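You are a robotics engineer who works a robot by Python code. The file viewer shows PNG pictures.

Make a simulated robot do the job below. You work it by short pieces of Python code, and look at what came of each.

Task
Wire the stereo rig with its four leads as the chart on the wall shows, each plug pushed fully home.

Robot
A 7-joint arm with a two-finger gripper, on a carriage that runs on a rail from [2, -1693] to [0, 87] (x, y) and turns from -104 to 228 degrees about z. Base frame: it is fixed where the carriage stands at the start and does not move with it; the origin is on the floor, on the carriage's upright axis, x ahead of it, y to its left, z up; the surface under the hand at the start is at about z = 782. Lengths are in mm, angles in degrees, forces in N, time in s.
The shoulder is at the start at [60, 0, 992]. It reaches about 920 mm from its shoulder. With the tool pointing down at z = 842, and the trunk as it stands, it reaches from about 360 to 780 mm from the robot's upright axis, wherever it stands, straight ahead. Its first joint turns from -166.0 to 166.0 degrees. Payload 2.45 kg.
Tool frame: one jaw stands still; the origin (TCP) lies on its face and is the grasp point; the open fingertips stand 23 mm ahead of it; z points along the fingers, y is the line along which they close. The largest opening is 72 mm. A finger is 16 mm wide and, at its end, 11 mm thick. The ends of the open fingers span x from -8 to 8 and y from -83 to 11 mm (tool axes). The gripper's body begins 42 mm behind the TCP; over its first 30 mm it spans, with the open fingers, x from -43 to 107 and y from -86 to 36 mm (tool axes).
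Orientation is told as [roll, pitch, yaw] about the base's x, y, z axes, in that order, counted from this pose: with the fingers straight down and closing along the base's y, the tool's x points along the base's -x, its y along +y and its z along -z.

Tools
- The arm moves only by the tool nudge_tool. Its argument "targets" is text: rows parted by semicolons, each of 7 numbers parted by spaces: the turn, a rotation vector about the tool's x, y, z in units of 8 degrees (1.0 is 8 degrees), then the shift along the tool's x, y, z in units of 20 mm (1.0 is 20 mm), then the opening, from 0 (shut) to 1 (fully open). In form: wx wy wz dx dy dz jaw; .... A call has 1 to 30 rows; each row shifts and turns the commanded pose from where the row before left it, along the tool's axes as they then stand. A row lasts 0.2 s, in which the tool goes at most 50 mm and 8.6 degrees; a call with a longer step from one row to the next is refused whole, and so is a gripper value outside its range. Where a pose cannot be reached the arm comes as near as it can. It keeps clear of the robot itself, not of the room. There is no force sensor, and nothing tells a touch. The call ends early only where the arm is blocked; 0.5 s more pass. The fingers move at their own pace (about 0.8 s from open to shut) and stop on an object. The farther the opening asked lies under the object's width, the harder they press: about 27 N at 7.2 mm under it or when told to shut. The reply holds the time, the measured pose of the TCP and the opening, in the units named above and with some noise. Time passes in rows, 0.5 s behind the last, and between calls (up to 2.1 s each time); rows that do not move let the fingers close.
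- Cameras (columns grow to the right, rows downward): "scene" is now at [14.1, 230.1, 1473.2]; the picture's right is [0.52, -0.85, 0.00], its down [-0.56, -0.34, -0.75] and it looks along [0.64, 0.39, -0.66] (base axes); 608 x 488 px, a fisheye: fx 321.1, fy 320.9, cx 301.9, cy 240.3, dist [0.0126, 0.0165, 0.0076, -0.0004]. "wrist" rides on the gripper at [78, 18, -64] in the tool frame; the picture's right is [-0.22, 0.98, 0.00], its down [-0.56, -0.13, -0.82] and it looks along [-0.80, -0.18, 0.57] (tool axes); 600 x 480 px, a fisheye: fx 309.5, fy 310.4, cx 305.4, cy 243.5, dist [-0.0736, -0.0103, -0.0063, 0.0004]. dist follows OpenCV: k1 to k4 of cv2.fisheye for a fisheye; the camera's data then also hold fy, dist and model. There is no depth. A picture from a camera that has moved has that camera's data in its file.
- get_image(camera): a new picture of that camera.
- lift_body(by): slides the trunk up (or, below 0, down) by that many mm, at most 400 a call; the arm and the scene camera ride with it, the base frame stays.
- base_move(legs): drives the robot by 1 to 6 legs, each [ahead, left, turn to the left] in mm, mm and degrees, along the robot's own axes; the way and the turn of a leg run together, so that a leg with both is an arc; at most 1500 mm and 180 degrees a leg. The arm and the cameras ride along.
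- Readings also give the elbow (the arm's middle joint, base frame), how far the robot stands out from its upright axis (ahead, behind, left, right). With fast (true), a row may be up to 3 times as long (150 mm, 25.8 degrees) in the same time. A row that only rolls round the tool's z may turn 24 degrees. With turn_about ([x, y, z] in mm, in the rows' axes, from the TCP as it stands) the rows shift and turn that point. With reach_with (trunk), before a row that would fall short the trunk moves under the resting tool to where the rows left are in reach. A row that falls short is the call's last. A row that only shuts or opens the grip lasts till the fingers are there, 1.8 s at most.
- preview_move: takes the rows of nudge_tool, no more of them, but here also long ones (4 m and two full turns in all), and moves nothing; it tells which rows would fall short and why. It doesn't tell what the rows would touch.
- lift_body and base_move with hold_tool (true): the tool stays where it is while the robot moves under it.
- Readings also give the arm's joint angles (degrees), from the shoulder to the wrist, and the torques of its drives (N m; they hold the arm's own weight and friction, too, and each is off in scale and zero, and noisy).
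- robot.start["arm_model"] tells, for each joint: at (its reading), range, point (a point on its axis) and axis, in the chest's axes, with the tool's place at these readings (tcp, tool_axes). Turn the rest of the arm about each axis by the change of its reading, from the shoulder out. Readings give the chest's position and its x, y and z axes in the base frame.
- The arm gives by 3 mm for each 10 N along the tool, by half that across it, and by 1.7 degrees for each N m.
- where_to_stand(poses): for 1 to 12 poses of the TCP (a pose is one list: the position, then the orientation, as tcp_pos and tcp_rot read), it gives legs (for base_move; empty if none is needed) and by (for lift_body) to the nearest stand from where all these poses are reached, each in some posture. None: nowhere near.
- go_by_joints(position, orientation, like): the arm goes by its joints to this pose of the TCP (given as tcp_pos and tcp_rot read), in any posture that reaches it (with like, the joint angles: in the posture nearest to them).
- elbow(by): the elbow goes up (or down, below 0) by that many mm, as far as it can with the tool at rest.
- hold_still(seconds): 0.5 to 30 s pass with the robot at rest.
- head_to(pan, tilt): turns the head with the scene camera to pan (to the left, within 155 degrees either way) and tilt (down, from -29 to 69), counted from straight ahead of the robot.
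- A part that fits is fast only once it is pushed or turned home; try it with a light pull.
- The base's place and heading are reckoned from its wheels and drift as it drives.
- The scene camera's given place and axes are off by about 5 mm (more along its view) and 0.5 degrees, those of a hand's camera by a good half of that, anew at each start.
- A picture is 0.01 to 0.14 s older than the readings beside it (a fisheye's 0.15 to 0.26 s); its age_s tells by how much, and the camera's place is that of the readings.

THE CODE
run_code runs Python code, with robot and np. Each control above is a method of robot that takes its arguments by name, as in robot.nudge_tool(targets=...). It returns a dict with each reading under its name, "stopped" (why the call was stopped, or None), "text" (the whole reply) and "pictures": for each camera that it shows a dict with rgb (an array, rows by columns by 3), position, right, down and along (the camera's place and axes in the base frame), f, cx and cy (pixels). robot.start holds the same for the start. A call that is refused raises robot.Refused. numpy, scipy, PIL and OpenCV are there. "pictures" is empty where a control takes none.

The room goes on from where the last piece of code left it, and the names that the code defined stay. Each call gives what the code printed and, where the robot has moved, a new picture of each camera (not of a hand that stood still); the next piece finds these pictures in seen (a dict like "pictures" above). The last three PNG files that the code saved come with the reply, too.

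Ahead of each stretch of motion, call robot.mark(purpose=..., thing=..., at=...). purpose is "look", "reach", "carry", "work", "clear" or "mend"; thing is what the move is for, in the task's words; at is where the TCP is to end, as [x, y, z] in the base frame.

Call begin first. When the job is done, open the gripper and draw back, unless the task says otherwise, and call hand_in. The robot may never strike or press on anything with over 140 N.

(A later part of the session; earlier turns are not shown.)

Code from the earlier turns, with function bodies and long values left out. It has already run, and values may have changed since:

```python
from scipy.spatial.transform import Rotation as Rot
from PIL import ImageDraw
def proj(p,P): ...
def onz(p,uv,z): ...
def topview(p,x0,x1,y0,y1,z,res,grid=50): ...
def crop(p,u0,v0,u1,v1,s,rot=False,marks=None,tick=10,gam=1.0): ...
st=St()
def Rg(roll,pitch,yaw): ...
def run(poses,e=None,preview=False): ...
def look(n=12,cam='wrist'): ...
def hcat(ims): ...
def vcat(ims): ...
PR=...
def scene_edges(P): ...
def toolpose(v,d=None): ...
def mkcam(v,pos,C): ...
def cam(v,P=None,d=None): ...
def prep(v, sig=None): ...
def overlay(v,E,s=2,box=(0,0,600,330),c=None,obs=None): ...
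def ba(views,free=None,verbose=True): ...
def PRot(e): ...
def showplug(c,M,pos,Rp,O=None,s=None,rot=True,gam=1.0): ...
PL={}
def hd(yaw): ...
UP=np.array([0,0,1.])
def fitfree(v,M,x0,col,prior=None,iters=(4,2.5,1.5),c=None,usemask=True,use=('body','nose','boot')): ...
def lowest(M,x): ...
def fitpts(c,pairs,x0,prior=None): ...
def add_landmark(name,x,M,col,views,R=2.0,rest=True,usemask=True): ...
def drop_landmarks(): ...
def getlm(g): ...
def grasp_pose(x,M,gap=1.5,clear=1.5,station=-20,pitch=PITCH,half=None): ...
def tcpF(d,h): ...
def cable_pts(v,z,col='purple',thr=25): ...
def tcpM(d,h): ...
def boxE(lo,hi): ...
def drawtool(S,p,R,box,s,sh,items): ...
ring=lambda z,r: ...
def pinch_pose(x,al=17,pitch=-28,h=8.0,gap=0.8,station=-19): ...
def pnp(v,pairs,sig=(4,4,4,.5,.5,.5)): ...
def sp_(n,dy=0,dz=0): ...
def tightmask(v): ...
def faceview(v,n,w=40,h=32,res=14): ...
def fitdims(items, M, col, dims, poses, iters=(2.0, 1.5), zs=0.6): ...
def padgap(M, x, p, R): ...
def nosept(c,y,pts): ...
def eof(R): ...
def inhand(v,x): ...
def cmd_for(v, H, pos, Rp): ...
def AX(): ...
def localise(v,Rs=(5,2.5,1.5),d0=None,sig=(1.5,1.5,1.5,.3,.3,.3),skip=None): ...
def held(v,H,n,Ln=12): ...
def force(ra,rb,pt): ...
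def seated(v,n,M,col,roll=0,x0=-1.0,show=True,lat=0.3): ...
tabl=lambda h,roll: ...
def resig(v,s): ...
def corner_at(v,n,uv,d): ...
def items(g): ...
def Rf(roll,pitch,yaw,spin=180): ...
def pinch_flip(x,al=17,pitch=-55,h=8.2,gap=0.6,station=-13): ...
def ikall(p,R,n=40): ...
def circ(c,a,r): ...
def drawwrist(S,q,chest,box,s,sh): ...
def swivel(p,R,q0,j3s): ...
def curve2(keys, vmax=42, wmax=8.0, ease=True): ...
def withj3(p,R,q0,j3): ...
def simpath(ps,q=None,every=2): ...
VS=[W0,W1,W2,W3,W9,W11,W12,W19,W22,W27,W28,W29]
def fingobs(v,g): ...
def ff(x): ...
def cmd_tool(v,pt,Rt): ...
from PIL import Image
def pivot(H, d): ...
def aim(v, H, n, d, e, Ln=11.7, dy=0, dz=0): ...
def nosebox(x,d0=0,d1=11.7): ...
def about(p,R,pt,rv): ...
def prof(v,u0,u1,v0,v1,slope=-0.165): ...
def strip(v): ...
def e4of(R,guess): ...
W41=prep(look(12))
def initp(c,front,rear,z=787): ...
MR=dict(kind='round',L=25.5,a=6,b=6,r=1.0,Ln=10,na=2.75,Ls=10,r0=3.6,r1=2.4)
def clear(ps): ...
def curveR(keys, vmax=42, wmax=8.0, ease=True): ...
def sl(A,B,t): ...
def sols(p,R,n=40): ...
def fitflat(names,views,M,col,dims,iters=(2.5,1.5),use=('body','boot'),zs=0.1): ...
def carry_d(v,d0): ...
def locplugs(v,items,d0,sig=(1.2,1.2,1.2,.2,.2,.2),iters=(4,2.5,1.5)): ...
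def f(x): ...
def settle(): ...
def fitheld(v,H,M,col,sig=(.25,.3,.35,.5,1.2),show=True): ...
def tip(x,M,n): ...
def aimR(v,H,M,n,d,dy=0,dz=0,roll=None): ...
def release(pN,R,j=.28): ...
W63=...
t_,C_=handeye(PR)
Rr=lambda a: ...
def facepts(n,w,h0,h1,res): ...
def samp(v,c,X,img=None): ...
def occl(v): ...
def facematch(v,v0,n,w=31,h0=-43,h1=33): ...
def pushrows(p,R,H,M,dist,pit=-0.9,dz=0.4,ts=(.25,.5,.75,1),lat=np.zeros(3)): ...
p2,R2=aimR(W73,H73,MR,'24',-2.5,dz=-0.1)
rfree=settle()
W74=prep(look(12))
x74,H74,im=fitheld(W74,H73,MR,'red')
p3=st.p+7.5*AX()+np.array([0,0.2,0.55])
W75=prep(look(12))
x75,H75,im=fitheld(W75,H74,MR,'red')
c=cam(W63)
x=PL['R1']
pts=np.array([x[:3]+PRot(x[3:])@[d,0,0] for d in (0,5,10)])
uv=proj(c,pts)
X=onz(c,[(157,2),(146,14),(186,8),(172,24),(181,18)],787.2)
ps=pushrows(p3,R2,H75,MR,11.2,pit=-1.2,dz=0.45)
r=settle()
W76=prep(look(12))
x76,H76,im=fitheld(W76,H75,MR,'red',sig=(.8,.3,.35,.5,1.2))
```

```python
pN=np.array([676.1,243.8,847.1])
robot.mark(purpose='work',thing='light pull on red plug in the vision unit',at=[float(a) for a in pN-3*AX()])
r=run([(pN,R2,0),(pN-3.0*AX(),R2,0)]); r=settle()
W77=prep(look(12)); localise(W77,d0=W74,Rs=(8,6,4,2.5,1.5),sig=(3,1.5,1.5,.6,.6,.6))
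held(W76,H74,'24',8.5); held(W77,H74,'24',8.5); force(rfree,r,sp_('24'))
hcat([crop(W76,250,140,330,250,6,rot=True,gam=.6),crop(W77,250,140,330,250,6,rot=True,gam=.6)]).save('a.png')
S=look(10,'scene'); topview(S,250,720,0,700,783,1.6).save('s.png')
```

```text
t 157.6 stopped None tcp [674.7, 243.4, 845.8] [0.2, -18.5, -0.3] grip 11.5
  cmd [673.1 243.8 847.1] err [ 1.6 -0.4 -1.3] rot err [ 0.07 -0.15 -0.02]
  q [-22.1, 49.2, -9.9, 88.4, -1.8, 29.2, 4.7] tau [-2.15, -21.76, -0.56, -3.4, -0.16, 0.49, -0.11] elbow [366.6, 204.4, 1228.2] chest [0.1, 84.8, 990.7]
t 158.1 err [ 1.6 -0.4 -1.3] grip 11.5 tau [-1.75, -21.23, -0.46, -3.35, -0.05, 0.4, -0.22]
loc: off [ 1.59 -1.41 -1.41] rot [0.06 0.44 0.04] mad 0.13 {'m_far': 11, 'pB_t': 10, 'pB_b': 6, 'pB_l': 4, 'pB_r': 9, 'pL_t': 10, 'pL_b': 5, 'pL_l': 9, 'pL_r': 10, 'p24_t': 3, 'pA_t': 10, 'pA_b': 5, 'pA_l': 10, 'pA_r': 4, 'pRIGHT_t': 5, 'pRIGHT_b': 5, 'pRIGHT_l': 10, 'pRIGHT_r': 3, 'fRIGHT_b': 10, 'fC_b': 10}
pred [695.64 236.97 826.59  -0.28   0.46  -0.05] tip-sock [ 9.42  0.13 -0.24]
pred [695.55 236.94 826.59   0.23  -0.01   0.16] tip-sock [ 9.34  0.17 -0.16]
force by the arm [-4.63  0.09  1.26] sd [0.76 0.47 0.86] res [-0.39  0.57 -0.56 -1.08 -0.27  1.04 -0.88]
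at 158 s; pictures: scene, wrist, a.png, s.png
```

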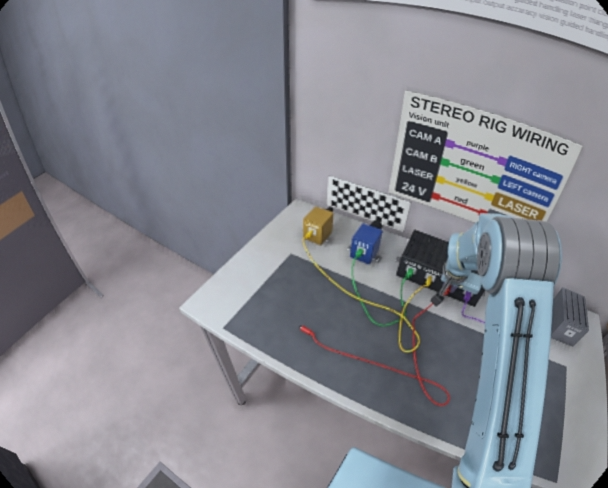

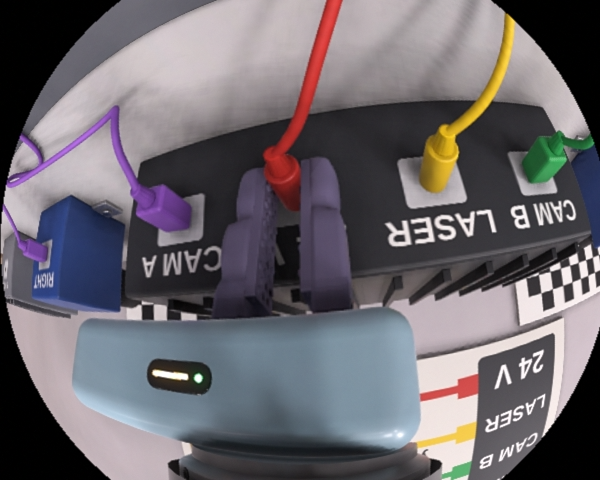

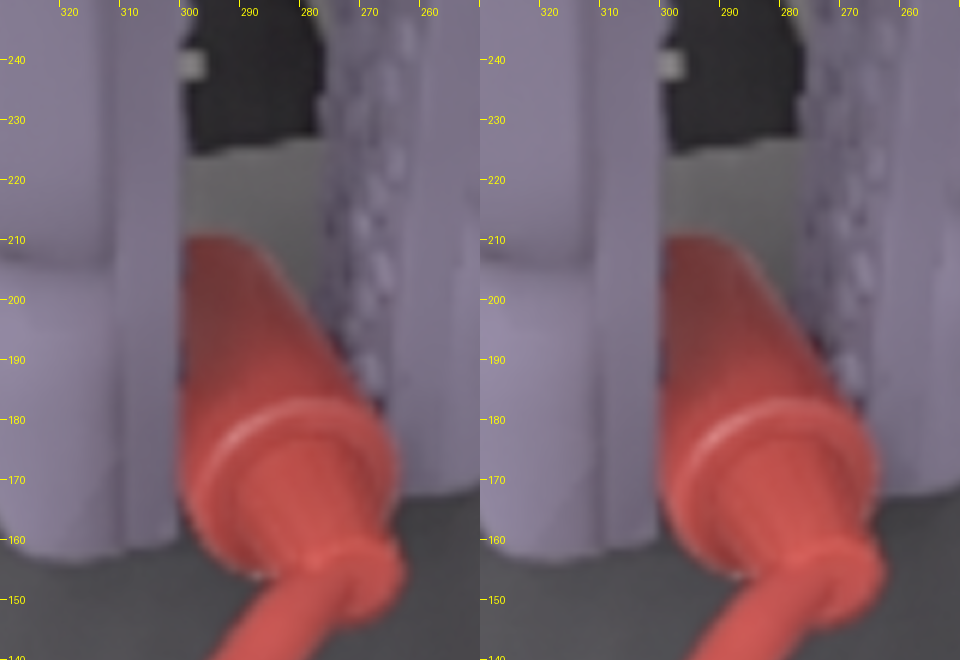

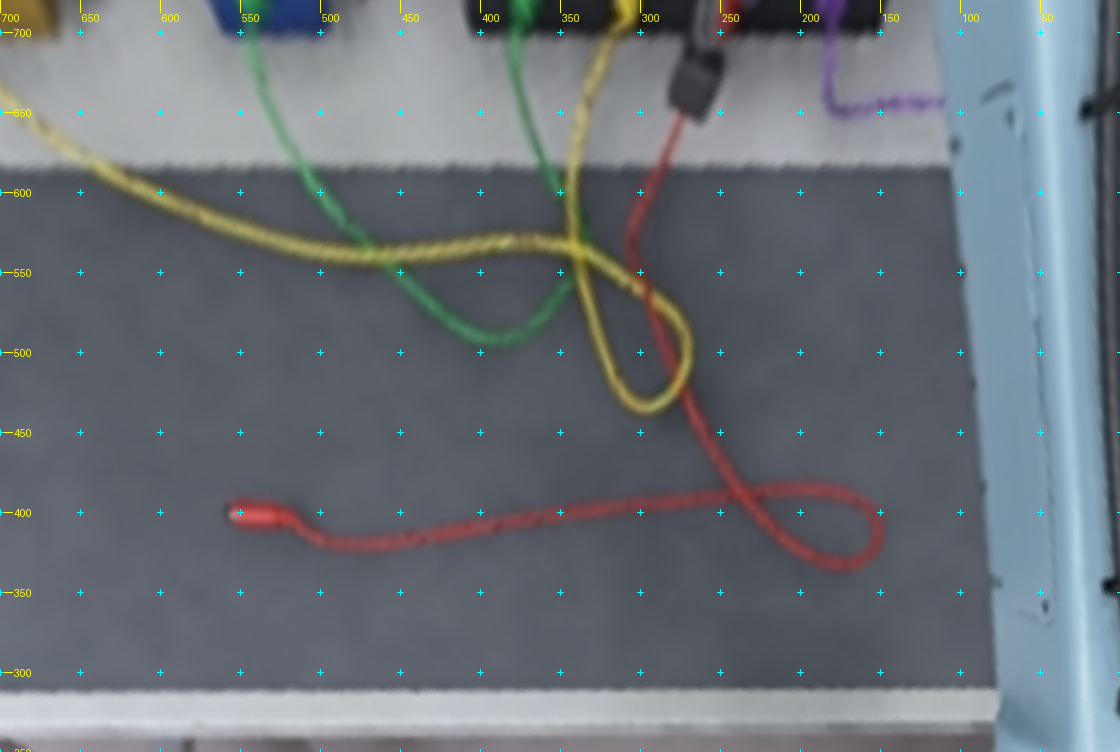

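```python
r=run([(pN-4.3*AX(),R2,0)]); r=settle()
W78=prep(look(12)); localise(W78,d0=W77,Rs=(6,4,2.5,1.5),sig=(3,1.5,1.5,.6,.6,.6))
held(W78,H74,'24',8.5); force(rfree,r,sp_('24'))
hcat([crop(W77,250,140,330,250,6,rot=True,gam=.6),crop(W78,250,140,330,250,6,rot=True,gam=.6)]).save('a.png')
rel=release(pN,R2); pw=rel[-1][0]
pgt,eR=grasp_pose(PL['R1'],MR,gap=0.9,clear=1.2,station=-22,pitch=-18); RR=Rg(*eR); FR,LR=hd(eR[2])
pgR=pgt+np.array([-0.4,1.0,0.5]); preR=pgR+24*UP+4*FR+1*LR
ps2=curveR([(pw,R2,.28),(pw+[-26,6,28],sl(R2,RR,.05),.29),(np.array([520,390,905.]),sl(R2,RR,.55),.3),(preR+[18,-22,32],sl(R2,RR,.95),.31),(preR,RR,.31)])
print(len(ps2)); clear(ps2); simpath(ps2,every=3)
```

```text
t 158.4 stopped None tcp [674.6, 243.4, 845.7] [0.1, -18.7, -0.2] grip 11.5
  cmd [671.8  243.79 847.1 ] err [ 2.8  -0.39 -1.4 ] rot err [-0.02 -0.35  0.05]
  q [-22.1, 49.1, -9.9, 88.5, -1.8, 28.8, 4.8] tau [-2.91, -21.3, -0.34, -2.19, 0.13, 1.06, -0.1] elbow [370.7, 201.9, 1229.2] chest [0.3, 84.7, 990.7]
t 158.9 err [ 2.8  -0.39 -1.4 ] grip 11.5 tau [-2.67, -20.81, 0.09, -2.53, 0.06, 0.93, -0.15]
loc: off [ 2.76 -1.41 -1.52] rot [0.04 0.22 0.1 ] mad 0.13 {'m_far': 11, 'pB_t': 10, 'pB_b': 6, 'pB_l': 4, 'pB_r': 10, 'pL_t': 10, 'pL_b': 5, 'pL_l': 9, 'pL_r': 10, 'p24_t': 3, 'p24_b': 2, 'pA_t': 10, 'pA_b': 5, 'pA_l': 10, 'pA_r': 4, 'pRIGHT_t': 5, 'pRIGHT_b': 5, 'pRIGHT_l': 10, 'pRIGHT_r': 3, 'fRIGHT_b': 10, 'fC_b': 10}
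pred [695.49 236.94 826.56   0.29  -0.24   0.14] tip-sock [ 9.28  0.18 -0.16]
force by the arm [-7.7   0.5   1.56] sd [0.77 0.48 0.86] res [-0.76  0.92 -0.85 -1.71 -0.08  1.41  0.42]
13
min z [854. 869. 874. 877. 879. 880. 881. 878. 871. 861. 846. 821. 806.]
max x below 875 [674. 646. 611.   0.   0.   0.   0.   0. 494. 474. 447. 424. 457.]
0 [658. 248. 878.] [-23.  45. -10.  91.  -3.  31.   3.] 0.0 elbow [ 350.  199. 1254.] a6z -0.49
3 [582. 310. 901.] [-23.  37.   0. 103.  -6.  26.  -8.] 0.0 elbow [ 310.  191. 1296.] a6z -0.44
6 [518. 393. 905.] [-25.  35.  11. 106. -10.  25. -19.] 0.0 elbow [ 297.  201. 1303.] a6z -0.39
9 [439. 467. 885.] [-28.  37.  19. 108. -14.  23. -28.] 0.0 elbow [ 295.  226. 1293.] a6z -0.35
12 [384. 526. 831.] [-36.  45.  21. 106. -17.  19. -30.] 0.0 elbow [ 305.  277. 1255.] a6z -0.34
at 159 s; pictures: scene, wrist, a.png
```

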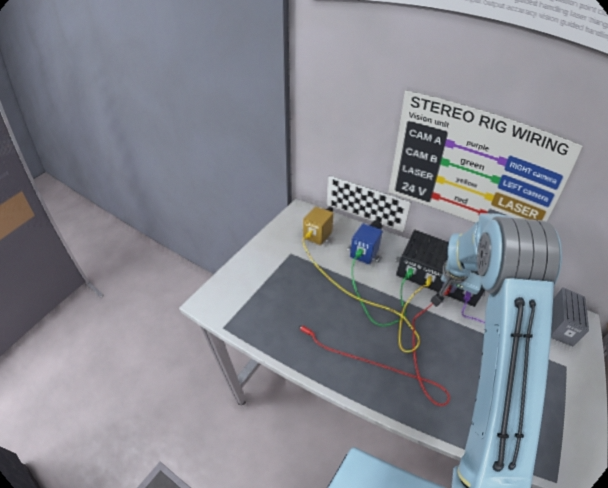

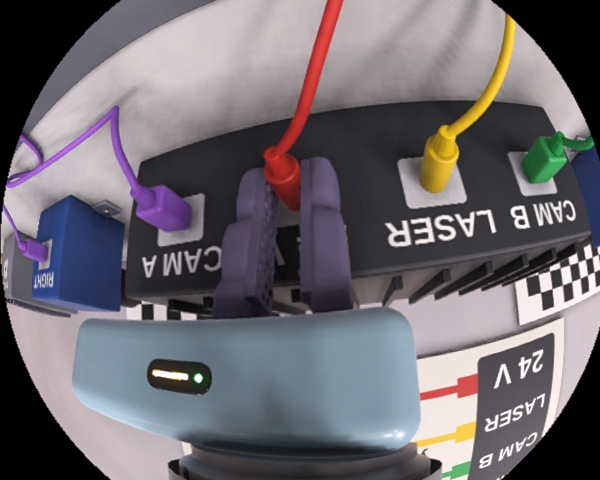

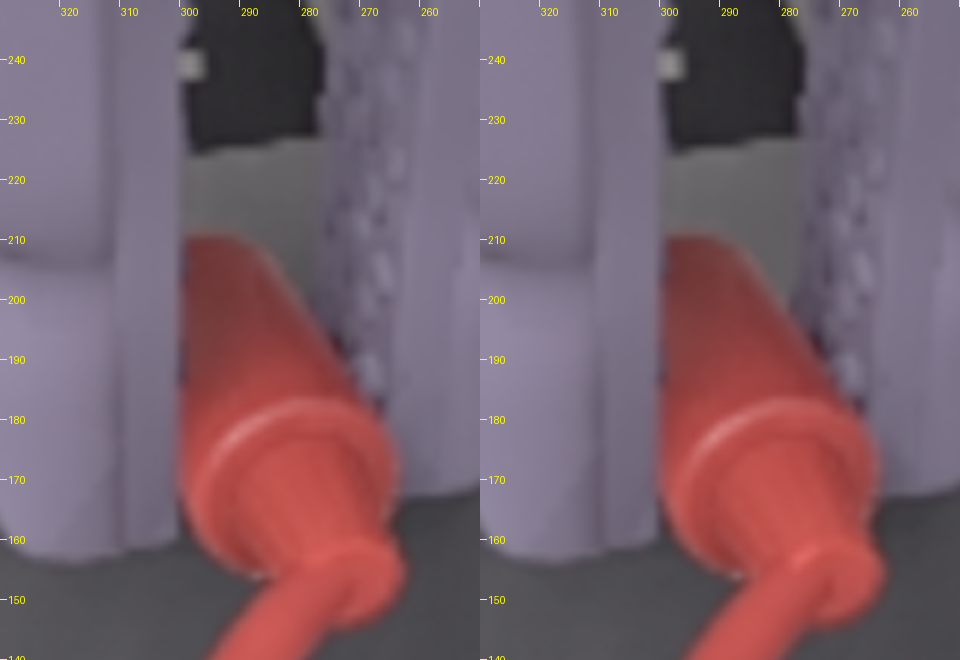

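```python
robot.mark(purpose='clear',thing='red plug in the vision unit',at=[float(a) for a in pw])
r=run(rel+ps2[:1])
W79=prep(look(8))
robot.mark(purpose='reach',thing='second red plug',at=[float(a) for a in pgR])
r=run(ps2[1:],e=eR); settle()
W80=prep(look(12)); localise(W80,Rs=(8,5,2.5,1.5))
x80,O=fitfree(W80,MR,PL['R1'],'red',lambda y:np.r_[(y[2]-787.2)/.15,y[4]/.3,y[5]],iters=(6,4,2,1.5),use=('body','boot')); print(x80-PL['R1'])
hcat([crop(W79,220,90,380,260,4,rot=True,gam=.8),showplug(cam(W80),MR,x80[:3],PRot(x80[3:]),O,gam=.8)]).save('a.png')
```

```text
t 160.6 stopped None tcp [657.2, 248.6, 876.6] [-0.1, -18.1, 2.1] grip 20.3
  cmd [657.87 248.09 878.17] err [-0.67  0.51 -1.57] rot err [-0.21  0.24  0.19]
  q [-23.0, 44.5, -9.8, 91.6, -3.2, 31.0, 3.2] tau [-0.82, -20.37, -0.73, -5.48, -0.13, -0.27, -0.32] elbow [350.2, 200.0, 1252.4] chest [-0.1, 84.6, 990.7]
t 163.4 stopped None tcp [382.9, 526.2, 829.9] [-0.1, -17.8, 86.4] grip 21.2
  cmd [384.36 526.42 830.72] err [-1.46 -0.22 -0.82] rot err [-0.21 -0.08  0.19]
  q [-36.0, 44.6, 20.4, 106.7, -17.8, 19.0, -29.9] tau [-0.21, -18.94, 2.13, -3.54, 0.11, -0.51, -0.16] elbow [307.0, 277.7, 1256.0] chest [-0.4, 84.6, 990.7]
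t 163.9 err [-1.16 -0.42 -0.52] grip 21.2 tau [-0.76, -19.12, 2.08, -3.9, 0.01, -0.32, -0.26]
loc: off [ 0.52 -1.43 -0.81] rot [-0.1  -0.02 -0.02] mad 0.19 {'m_near': 28, 'm_far': 25, 'm_l': 17, 'pLAS_t': 7, 'pLAS_b': 7, 'pLAS_l': 1, 'pLAS_r': 8, 'pLEFT_b': 3, 'pLEFT_l': 1, 'fLAS_b': 9, 'fLEFT_b': 5}
fit [394.01 542.66 787.26  86.82  -0.11  -0.  ] sd [0.08 0.21 0.14 0.2  0.27 1.  ] cost 5.4 128
[-0.12  0.33  0.1   0.64 -0.11 -0.  ]
at 164 s; pictures: scene, wrist, a.png
```

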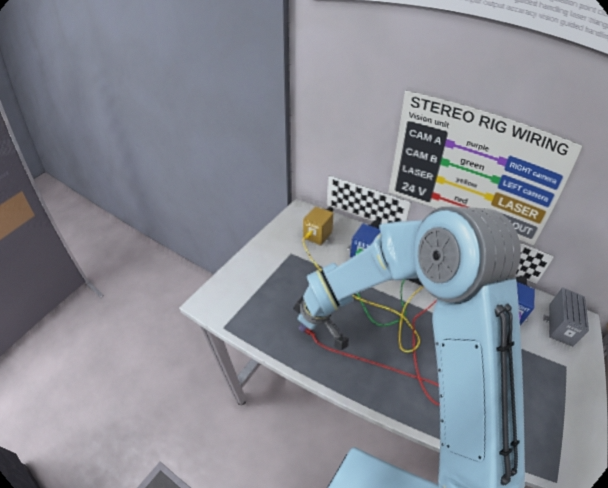

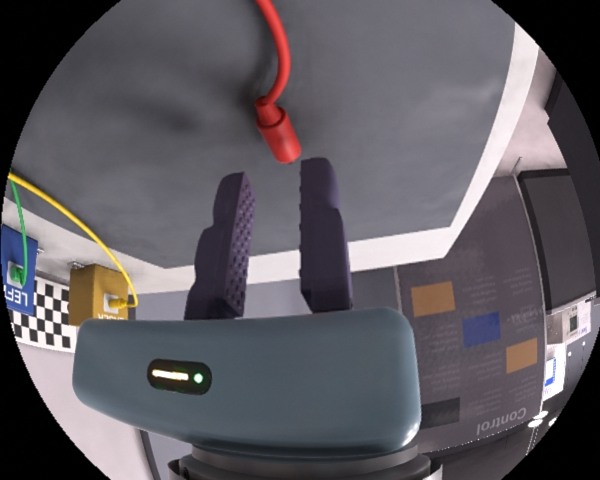

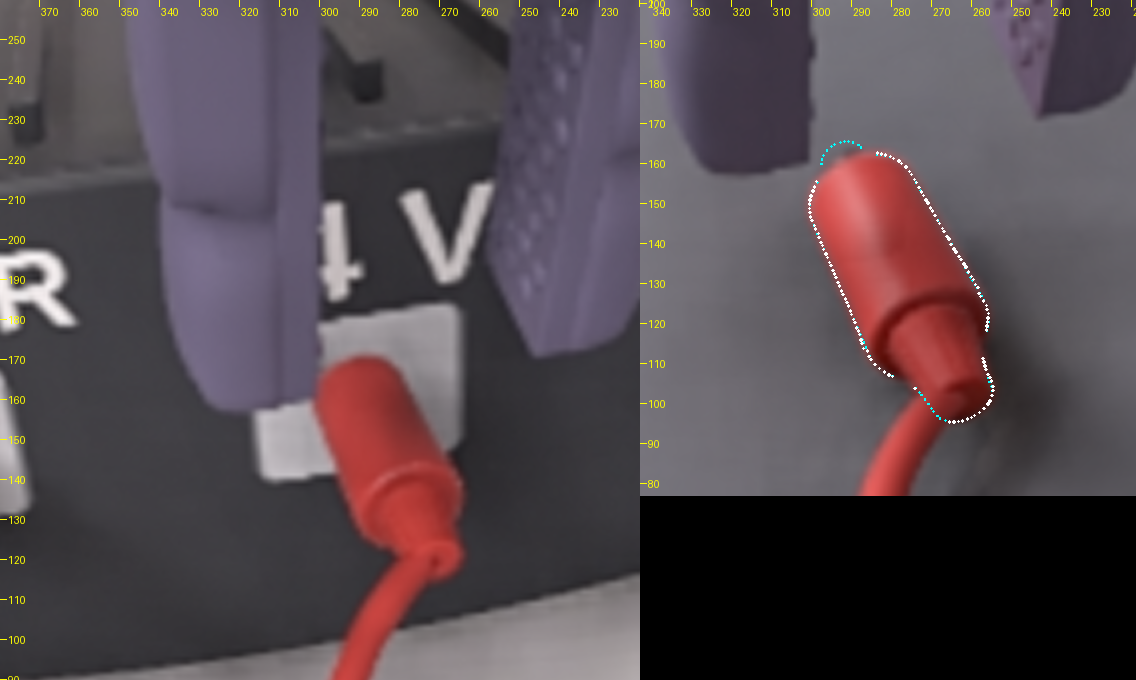

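```python
PL['R1']=np.r_[x80[:4],0,0]; FR,LR=hd(PL['R1'][3])
pgt,eR=grasp_pose(PL['R1'],MR,gap=1.1,clear=1.1,station=-22.3,pitch=-18); pgR,RRc=cmd_tool(W80,pgt,Rg(*eR)); print(pgR-st.p)
r=run([(pgR+12*UP+1.5*FR+0.8*LR,RRc,.31),(pgR+3*UP+0.3*LR,RRc,.31),(pgR,RRc,.31)],e=eof(RRc)); settle()
W81=prep(look(12)); tightmask(W81)
im=locplugs(W81,[('R1',MR,'red')],W80,sig=(.6,.6,.6,.15,.15,.15))
p_,R_=toolpose(W81); cz=(p_+R_@[8,0,23])[2]-PR['zm']; gp=padgap(MR,PL['R1'],p_,R_); print('gap',gp,inhand(W81,PL['R1'])[0],'corner',cz,'station',(p_+R_@[8,0,23]-PL['R1'][:3])@FR)
if cz<2.0 and abs(gp)<2:
    r=run([(st.p,st.R,0.0)]); settle()
    W82=prep(look(12)); tightmask(W82); W82['d']=carry_d(W82,W81)
    H81=inhand(W81,PL['R1']); H81=(np.array([H81[0][0],-5.5,H81[0][2]]),H81[1])
    x82,H82,i2=fitheld(W82,H81,MR,'red',sig=(.15,.6,.25,.5,.6)); im=hcat([im,i2])
    Rt=PRot([PR['psi'],0,0])@H82[1].T; pt=sp_('OUT')+1*AX()-Rt@H82[0]; print(pt,eof(Rt))
    for dp in ([-60,55,10],[-60,60,25],[-50,10,38],[-55,-22,5]):
        cc=mkcam(W82,pt+dp+Rt@t_,Rt@C_); print(dp,proj(cc,[sp_('OUT',a,b) for a in (-14,14) for b in (-12,12)]).round().tolist())
im.save('a.png')
```

```text
[  0.51  -3.64 -23.79]
t 164.7 stopped None tcp [383.2, 522.5, 806.5] [0.2, -18.1, 86.6] grip 21.2
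  cmd [384.87 522.78 806.93] err [-1.67 -0.28 -0.43] rot err [ 0.01  0.16 -0.19]
  q [-35.6, 47.2, 20.2, 107.3, -17.7, 15.5, -29.7] tau [-2.12, -18.34, 2.23, -4.12, 0.14, -0.55, -0.21] elbow [314.2, 281.4, 1240.5] chest [-0.3, 84.6, 990.7]
t 165.2 err [-1.77  0.12 -0.43] grip 21.2 tau [-0.82, -19.34, 2.19, -3.79, -0.02, -0.44, -0.26]
locplugs off [ 0.59 -0.8  -0.85] rot [-0.08 -0.01 -0.02] sd [0.17 0.36 0.26 0.14 0.15 0.13] cost 8.5 84
gap -1.0764297755519543 [-14.26  -7.4   24.43] corner 1.0622427738354645 station -21.612840494997755
t 166.0 stopped None tcp [383.1, 522.9, 806.5] [0.2, -18.1, 86.6] grip 11.6
  cmd [384.87 522.78 806.93] err [-1.77  0.12 -0.43] rot err [ 0.01  0.16 -0.19]
  q [-35.7, 47.1, 20.1, 107.3, -17.7, 15.5, -29.6] tau [-0.32, -18.94, 2.38, -3.74, -0.01, -0.29, -0.35] elbow [314.0, 284.2, 1241.1] chest [-0.3, 84.7, 990.7]
t 166.5 err [-1.77  0.22 -0.43] grip 11.6 tau [-1.03, -19.3, 2.16, -3.3, 0.01, -0.45, -0.19]
fit [392.26 542.73 787.12  87.02   0.17   0.  ] sd [0.14 0.14 0.15 0.27 0.28 1.  ] cost 7.6 82
  in hand [-14.19  -5.64  24.56] tip in hand [-22.26  -5.61  27.21] axis [-0.95  0.    0.31]
[ 674.94 -155.58  845.77] [  0.01 -18.2   -0.1 ]
[-60, 55, 10] [[218.0, 222.0], [217.0, 255.0], [255.0, 215.0], [255.0, 250.0]]
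[-60, 60, 25] [[212.0, 203.0], [211.0, 235.0], [248.0, 196.0], [248.0, 229.0]]
[-50, 10, 38] [[274.0, 167.0], [275.0, 199.0], [315.0, 160.0], [319.0, 192.0]]
[-55, -22, 5] [[328.0, 208.0], [332.0, 246.0], [373.0, 202.0], [379.0, 240.0]]
at 167 s; pictures: scene, wrist, a.png
```

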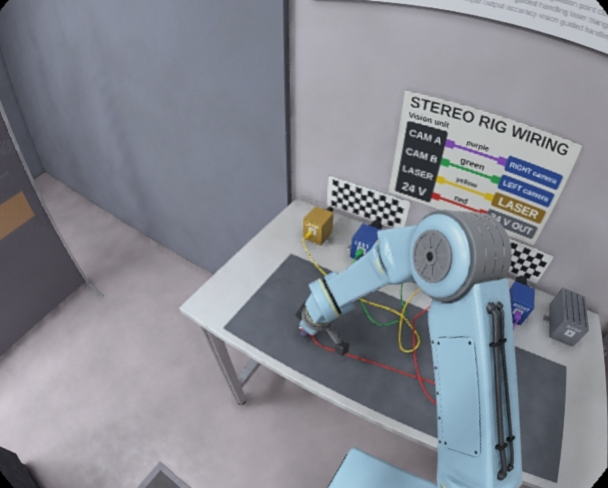

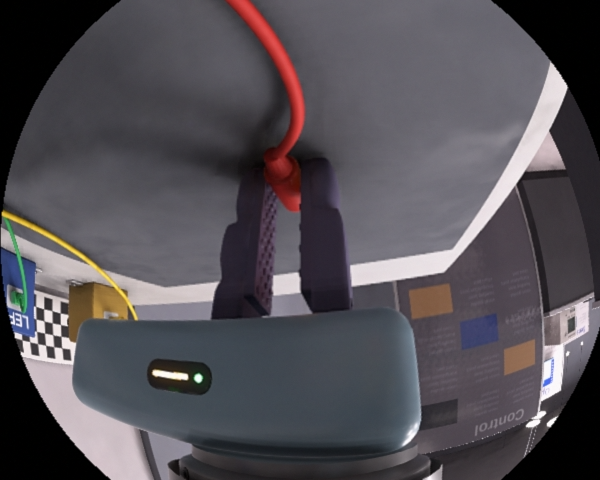

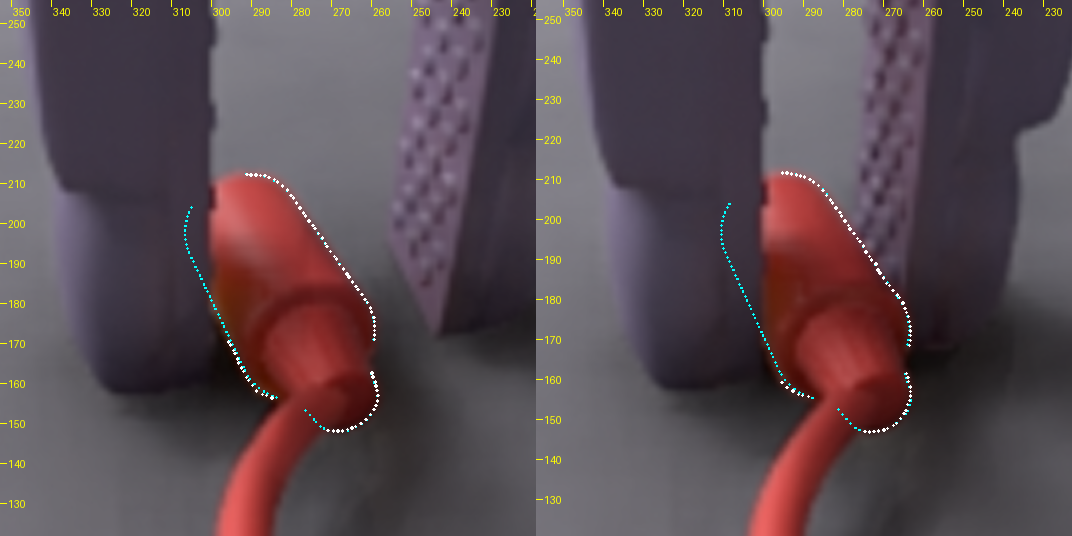

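```python
R1=Rot.from_rotvec([0.1,-0.4,0.1],degrees=True).as_matrix()@Rt; p1=pt+np.array([-62,74,26])
keys=[(st.p,st.R,0),(st.p+np.array([2,-14,45]),sl(st.R,R1,.05),0),(np.array([410,340,950.]),sl(st.R,R1,.35),0),(np.array([485,110,955.]),sl(st.R,R1,.75),0),(p1,R1,0)]
ps=curveR(keys,vmax=38); print(len(ps)); clear(ps); simpath(ps+[(pt,Rt,0)],every=2); print(run(ps,preview=True))
```

```text
21
min z [802. 836. 863. 885. 903. 917. 925. 927. 928. 929. 930. 930. 931. 930. 926. 917. 904. 889. 873. 855. 847.]
max x below 875 [461. 421. 425.   0.   0.   0.   0.   0.   0.   0.   0.   0.   0.   0.   0.   0.   0.   0. 584. 619. 628.]
0 [386. 518. 827.] [-35.  45.  20. 108. -17.  17. -29.] 0.0 elbow [ 306.  274. 1255.] a6z -0.34
2 [391. 478. 887.] [-32.  35.  20. 113. -14.  20. -27.] 0.0 elbow [ 276.  232. 1304.] a6z -0.35
4 [398. 417. 928.] [-25.  26.  21. 120. -10.  21. -26.] 0.0 elbow [ 246.  186. 1340.] a6z -0.36
6 [409. 347. 949.] [-16.  20.  21. 126.  -6.  21. -27.] 0.0 elbow [ 220.  145. 1362.] a6z -0.35
8 [425. 275. 952.] [ -8.  17.  20. 130.  -2.  19. -28.] 0.0 elbow [ 206.  117. 1371.] a6z -0.35
10 [447. 204. 954.] [  1.  15.  18. 132.   1.  19. -30.] 0.0 elbow [ 203.   93. 1374.] a6z -0.34
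12 [474. 135. 955.] [  8.  16.  15. 130.   2.  20. -31.] 0.0 elbow [ 209.   72. 1371.] a6z -0.33
14 [506.  69. 950.] [ 14.  20.  12. 125.   3.  22. -33.] 0.0 elbow [ 228.   49. 1362.] a6z -0.32
16 [542.   8. 929.] [ 18.  26.   9. 118.   3.  22. -33.] 0.0 elbow [ 264.   23. 1340.] a6z -0.32
18 [582. -46. 897.] [ 20.  34.   6. 109.   3.  22. -33.] 0.0 elbow [ 305.   -3. 1306.] a6z -0.32
20 [613. -82. 872.] [ 22.  41.   4. 102.   3.  24. -32.] 0.0 elbow [ 333.  -21. 1276.] a6z -0.32
21 [ 675. -156.  846.] [ 25.  52.   4.  81.  -1.  35. -39.] 0.01 elbow [ 372.  -62. 1211.] a6z -0.31
every row is in reach
at 167 s; pictures: scene, wrist
```

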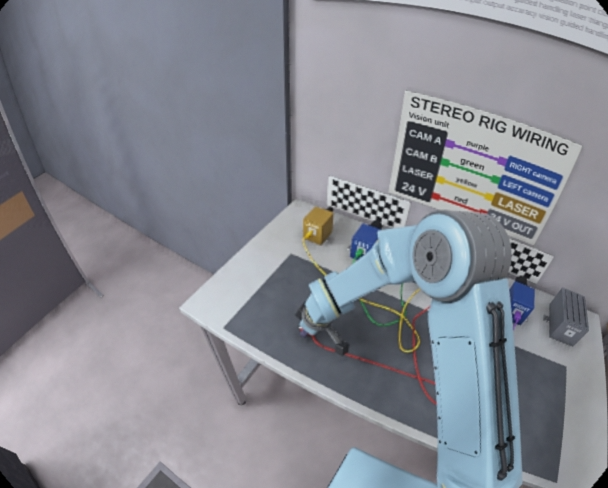

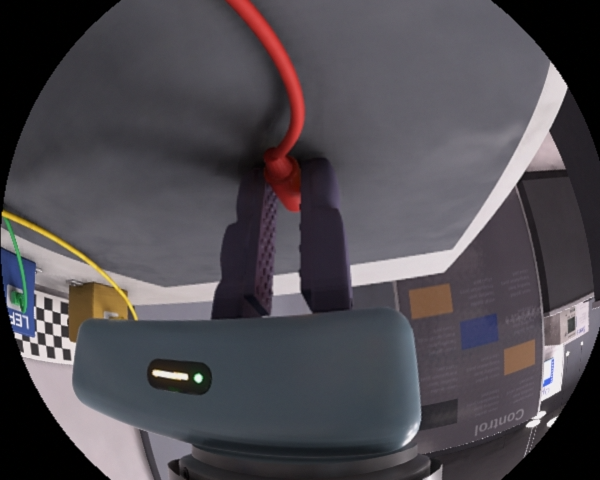

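```python
robot.mark(purpose='carry',thing='red plug to 24 V OUT',at=[float(a) for a in pt])
r=run(ps,e=eof(R1)); rfree=settle()
W83=prep(look(12)); localise(W83,Rs=(8,5,2.5,1.5))
x83,H83,im=fitheld(W83,H82,MR,'red'); tip(x83,MR,'OUT')
overlay(W83,scene_edges(PR),obs=W83['obs']).save('a.png'); hcat([faceview(W83,'OUT',90,100,6),im]).save('b.png')
```

```text
t 171.2 stopped None tcp [611.8, -82.3, 872.2] [0.1, -18.3, -0.1] grip 11.6
  cmd [612.94 -81.58 871.77] err [-1.14 -0.72  0.43] rot err [-0.02  0.3  -0.07]
  q [21.3, 40.4, 3.8, 101.6, 3.4, 24.3, -33.2] tau [-0.69, -19.35, 0.58, -4.71, 0.09, -0.44, -0.2] elbow [332.7, -17.1, 1277.0] chest [-0.3, 84.6, 992.2]
t 171.7 err [-1.24 -0.42  0.33] grip 11.6 tau [-0.76, -19.86, 0.61, -4.52, 0.0, -0.41, -0.18]
loc: off [-1.08 -0.25  0.95] rot [ 0.09  0.59 -0.11] mad 0.12 {'m_far': 25, 'm_r': 27, 'pA_b': 2, 'pA_r': 7, 'pRIGHT_t': 10, 'pRIGHT_b': 4, 'pRIGHT_l': 5, 'pRIGHT_r': 10, 'pOUT_t': 4, 'pOUT_b': 7, 'pOUT_r': 10, 'fRIGHT_b': 10, 'fOUT_b': 10, 'fC_b': 6}
fit [632.88 -87.39 853.58   0.25   0.56   0.19] sd [0.22 0.15 0.19 0.29 0.34 1.  ] cost 3.4 81
  in hand [-14.09  -5.58  24.69] tip in hand [-22.14  -5.53  27.4 ] axis [-0.95  0.01  0.32]
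tip - hole [-53.7   73.9   26.62] yaw,pitch [0.25 0.56]
at 172 s; pictures: scene, wrist, a.png, b.png
```

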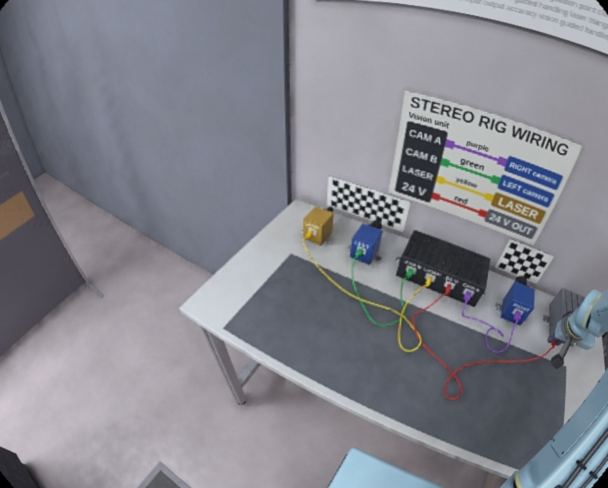

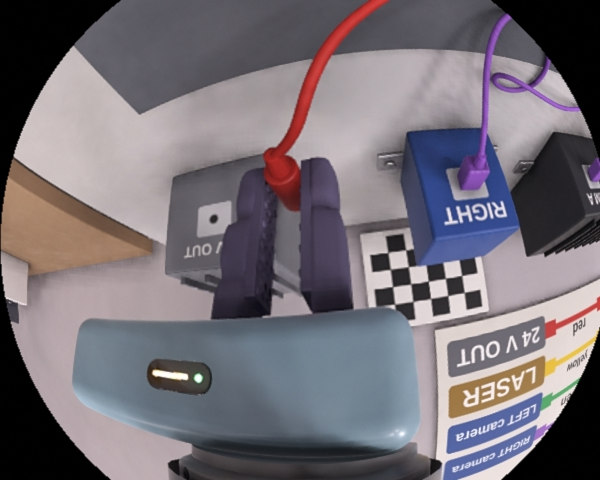

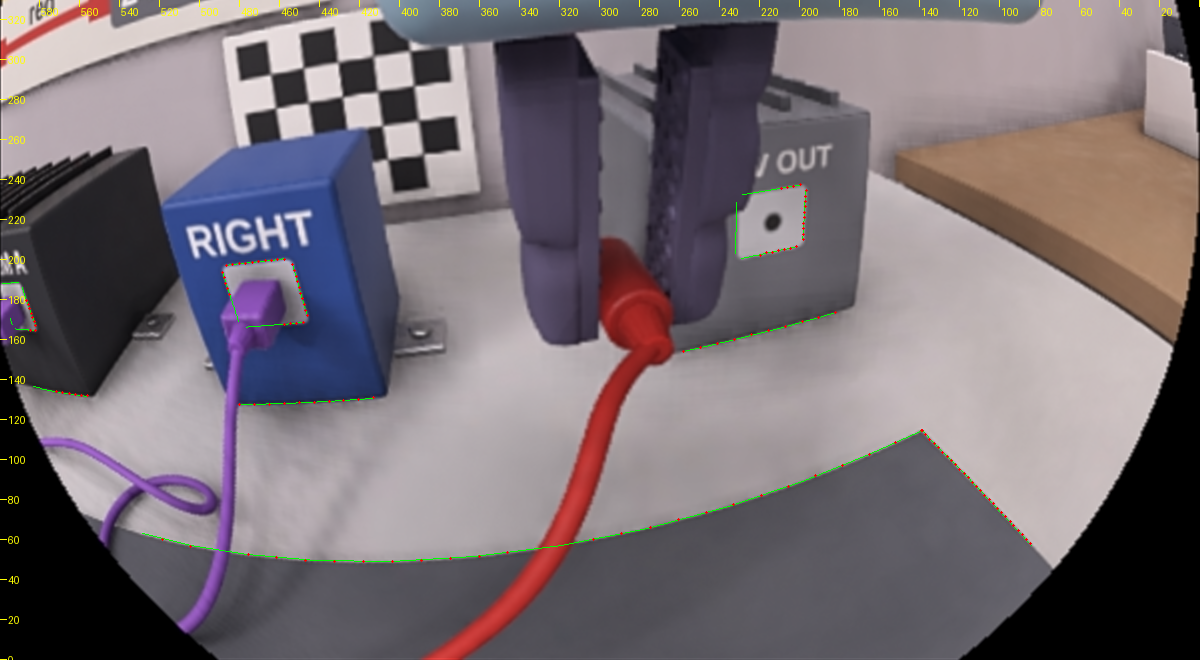

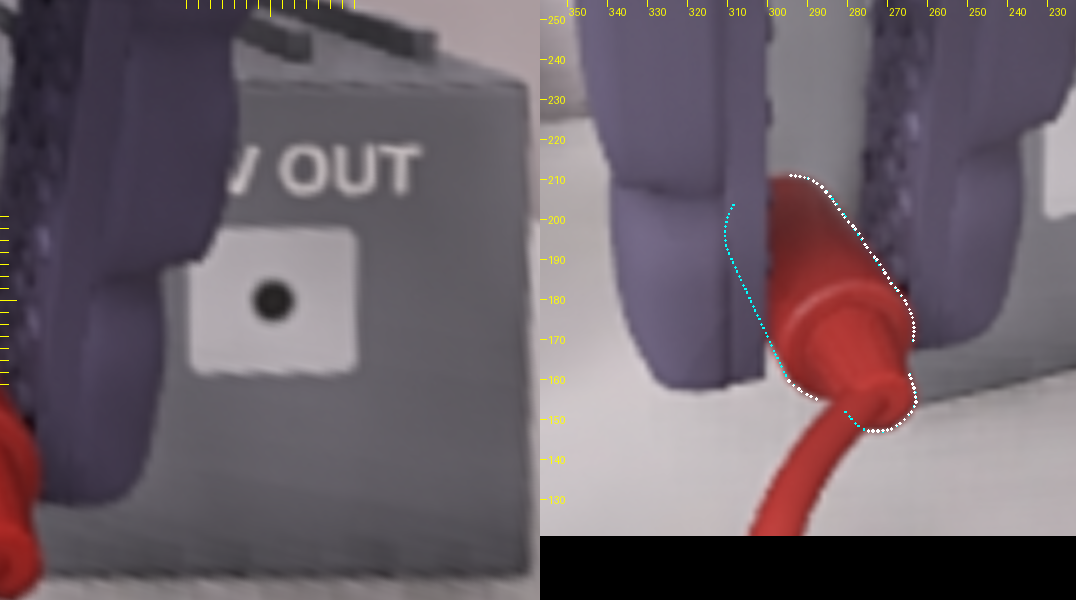

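```python
ba([W83]+[v for v in VS if any(k.startswith('pOUT') for k in v['rays'])],free=['yOUT','zOUT','dOUT'])
p2,R2=aimR(W83,H83,MR,'OUT',-5,dz=0.5); print(p2,eof(R2))
ps=curveR([(st.p,st.R,0),(p2+[-18,8,3],R2,0),(p2,R2,0)],vmax=26)
r=run(ps,e=eof(R2)); rfree=settle()
W84=prep(look(12)); localise(W84,d0=W83,Rs=(6,4,2.5,1.5))
x84,H84,im=fitheld(W84,H83,MR,'red'); tip(x84,MR,'OUT')
overlay(W84,scene_edges(PR),obs=W84['obs']).save('a.png'); hcat([faceview(W83,'OUT',90,100,6),faceview(W84,'OUT',90,100,6),im]).save('b.png')
```

```text
cost 264.4 n 994 yOUT=-161.65(0.20) zOUT=0.13(0.08) dOUT=-0.16(0.14)
  d [-0.55  0.11  0.87  0.06  0.35 -0.11] n 138 mad 0.08
  d [  2.91 -13.49   0.82   0.06   0.27  -0.  ] n 232 mad 0.13
  d [-0.18  1.71  0.43  0.16  0.22  0.48] n 231 mad 0.09
  d [ 0.31  1.12 -0.21 -0.15 -0.1   0.06] n 100 mad 0.09
  d [ 1.08 -2.02 -0.41 -0.25  0.25 -0.35] n 254 mad 0.09
[ 662.22 -155.68  845.88] [  0.12 -19.07  -0.13]
t 173.1 stopped None tcp [660.8, -155.7, 847.1] [-0.1, -18.8, -0.1] grip 11.6
  cmd [ 662.22 -155.68  845.88] err [-1.42 -0.02  1.22] rot err [-0.21  0.27 -0.  ]
  q [26.8, 50.5, 4.8, 84.9, 0.2, 32.0, -39.1] tau [-0.5, -22.05, 0.62, -5.06, 0.14, -0.5, -0.22] elbow [363.0, -65.0, 1220.9] chest [-0.3, 84.7, 992.2]
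t 173.7 err [-1.72 -0.12  1.22] grip 11.6 tau [-1.01, -22.18, 0.89, -5.16, 0.03, -0.45, -0.26]
loc: off [-2.09 -0.32  0.03] rot [-0.04  0.37  0.03] mad 0.07 {'m_far': 12, 'm_r': 17, 'pRIGHT_t': 7, 'pRIGHT_b': 6, 'pRIGHT_r': 8, 'pOUT_t': 4, 'fRIGHT_b': 9, 'fOUT_b': 9}
fit [ 681.38 -161.6   827.07    0.23   -0.17    0.06] sd [0.22 0.15 0.19 0.28 0.34 1.  ] cost 3.3 81
  in hand [-14.1   -5.58  24.65] tip in hand [-22.16  -5.53  27.35] axis [-0.95  0.01  0.32]
tip - hole [-5.28  0.08  0.22] yaw,pitch [ 0.23 -0.17]
at 174 s; pictures: scene, wrist, a.png, b.png
```

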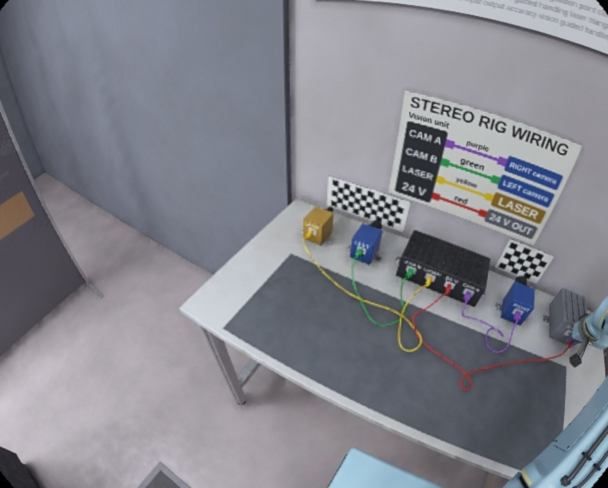

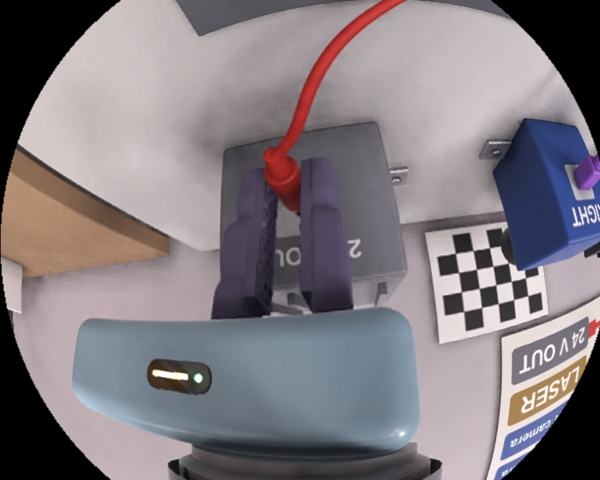

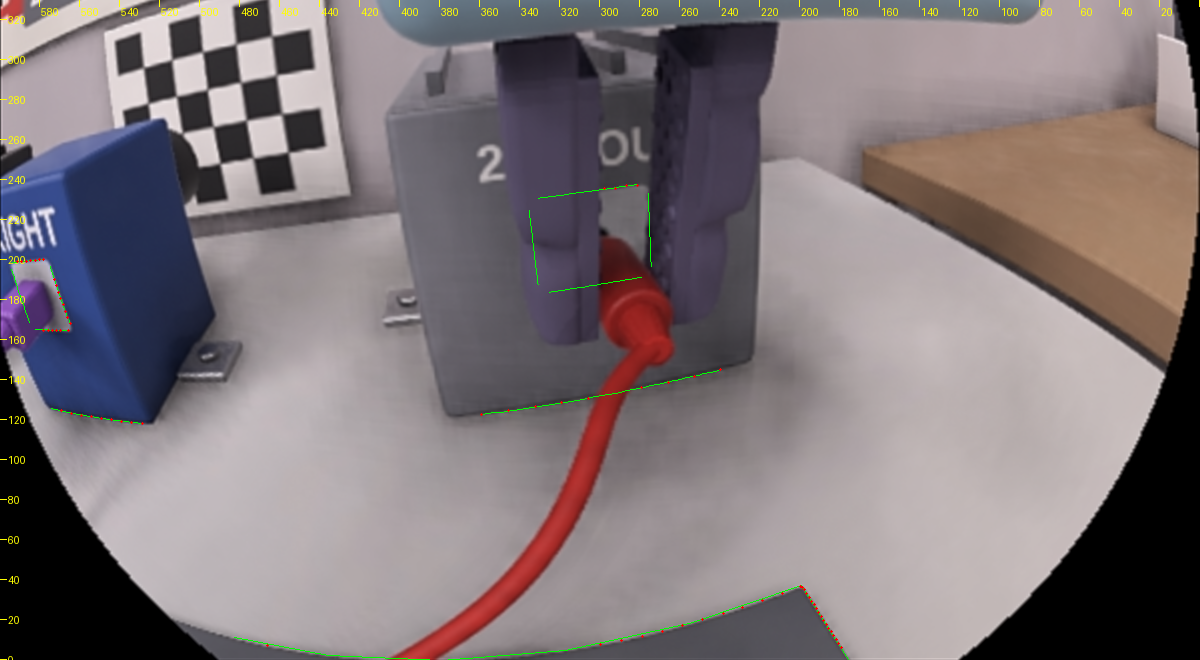

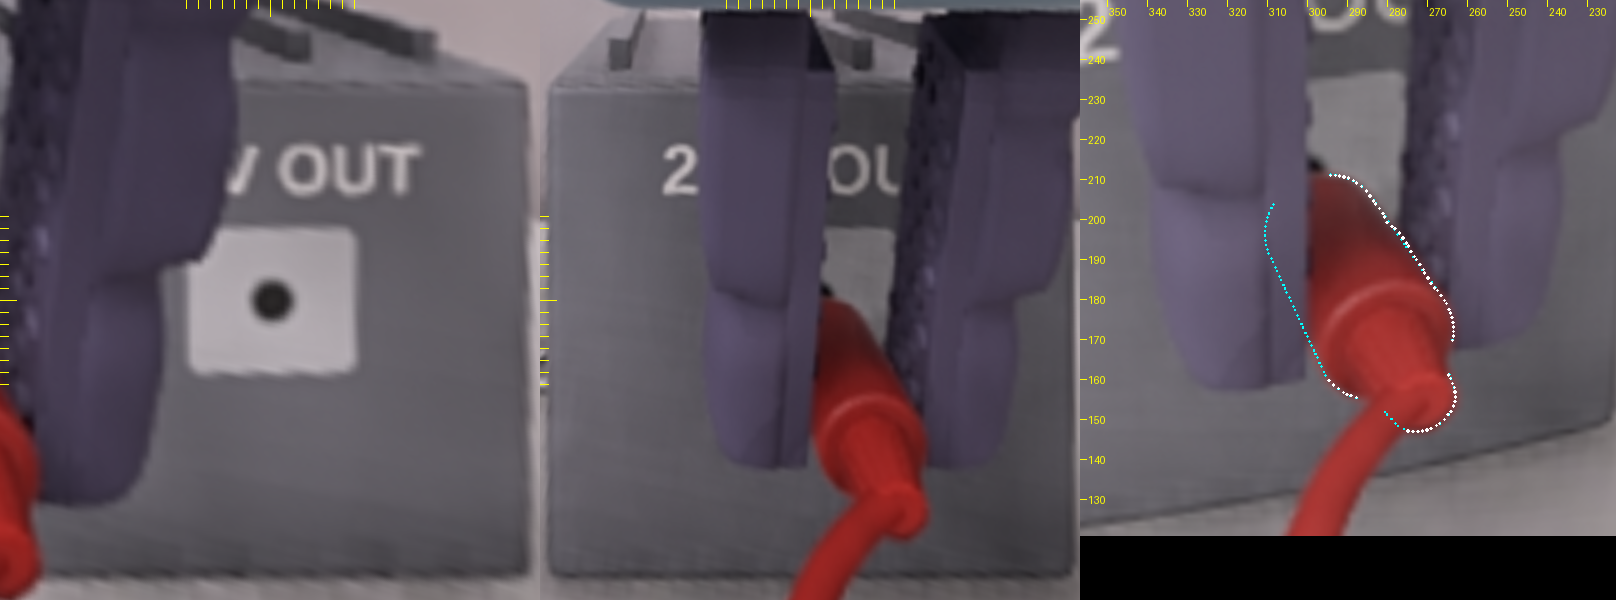

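```python
X=facepts('OUT',28,-14,30,14)
ims=[]
for v in (W83,W84):
    I=samp(v,cam(v),X)[0]; I=(255*(I.clip(0,255)/I.max())**.7).astype(np.uint8); im=Image.fromarray(I); d=ImageDraw.Draw(im)
    for k in range(-20,21,4): d.line([(28+k)*14,0,(28+k)*14,616],fill=(0,255,255) if k==0 else (0,120,120))
    d.ellipse([(28-3.35)*14,(30-3.35)*14,(28+3.35)*14,(30+3.35)*14],outline=(255,255,0)); d.line([0,(30-12.1)*14,784,(30-12.1)*14],fill=(255,255,0)); ims.append(im)
vcat(ims).save('a.png')
```

```text
at 174 s; pictures: a.png
```

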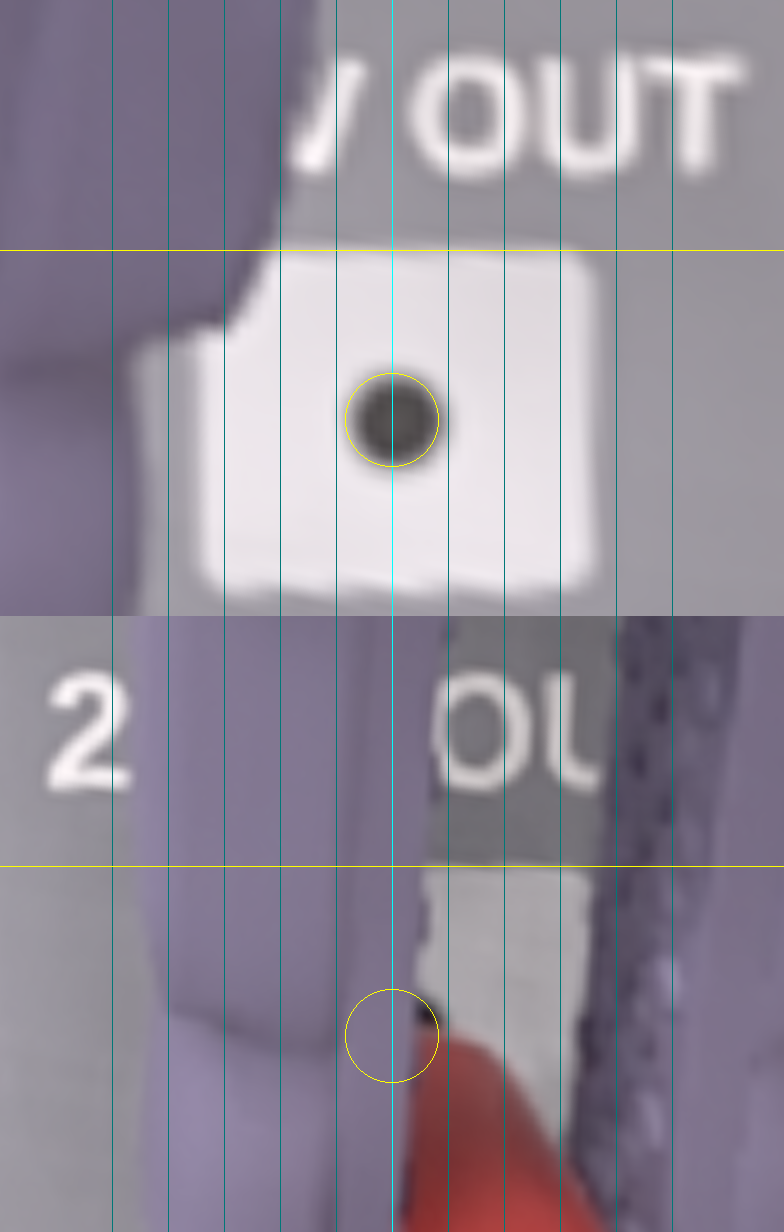

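```python
p3=st.p+10.8*AX()+np.array([0,-0.45,-0.2])
robot.mark(purpose='work',thing='red plug into 24 V OUT',at=[float(a) for a in p3+5*AX()])
r=run([(p3-7.5*AX(),R2,0),(p3-4.5*AX(),R2,0),(p3-2*AX(),R2,0),(p3,R2,0)]); r=settle()
W85=prep(look(12)); localise(W85,d0=W84,Rs=(6,4,2.5,1.5),sig=(3,1.5,1.5,.4,.4,.4))
x85,H85,im=fitheld(W85,H84,MR,'red'); tip(x85,MR,'OUT'); force(rfree,r,sp_('OUT'))
overlay(W85,scene_edges(PR),obs=W85['obs']).save('a.png')
```

```text
t 174.8 stopped None tcp [669.6, -157.1, 845.1] [0.1, -18.6, -0.1] grip 11.6
  cmd [ 673.02 -156.12  845.68] err [-3.42 -0.98 -0.58] rot err [-0.02  0.47  0.06]
  q [26.2, 51.6, 4.4, 82.3, -0.4, 34.1, -39.1] tau [-1.38, -22.99, 1.15, -6.74, 0.1, -1.24, -0.27] elbow [368.7, -65.7, 1218.6] chest [-0.6, 84.8, 992.2]
t 175.3 err [-3.42 -0.98 -0.58] grip 11.6 tau [-1.35, -22.87, 0.78, -6.84, 0.17, -1.35, -0.19]
loc: off [-3.64 -0.51 -0.02] rot [0.04 0.78 0.02] mad 0.09 {'m_far': 5, 'm_r': 10, 'pRIGHT_t': 4, 'pRIGHT_b': 5, 'pRIGHT_r': 9, 'pOUT_t': 3, 'pOUT_b': 2, 'fRIGHT_b': 7, 'fOUT_b': 6}
fit [ 690.49 -162.11  826.63    0.31    0.29    0.14] sd [0.22 0.15 0.19 0.29 0.34 1.  ] cost 4.8 81
  in hand [-14.08  -5.5   24.67] tip in hand [-22.14  -5.44  27.38] axis [-0.95  0.01  0.32]
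tip - hole [ 3.82 -0.42 -0.29] yaw,pitch [0.31 0.29]
force by the arm [ 5.14 -1.97 -0.65] sd [0.8  0.46 0.82] res [-0.66 -0.45 -0.43  0.78  0.52 -0.57  1.08]
at 175 s; pictures: scene, wrist, a.png
```

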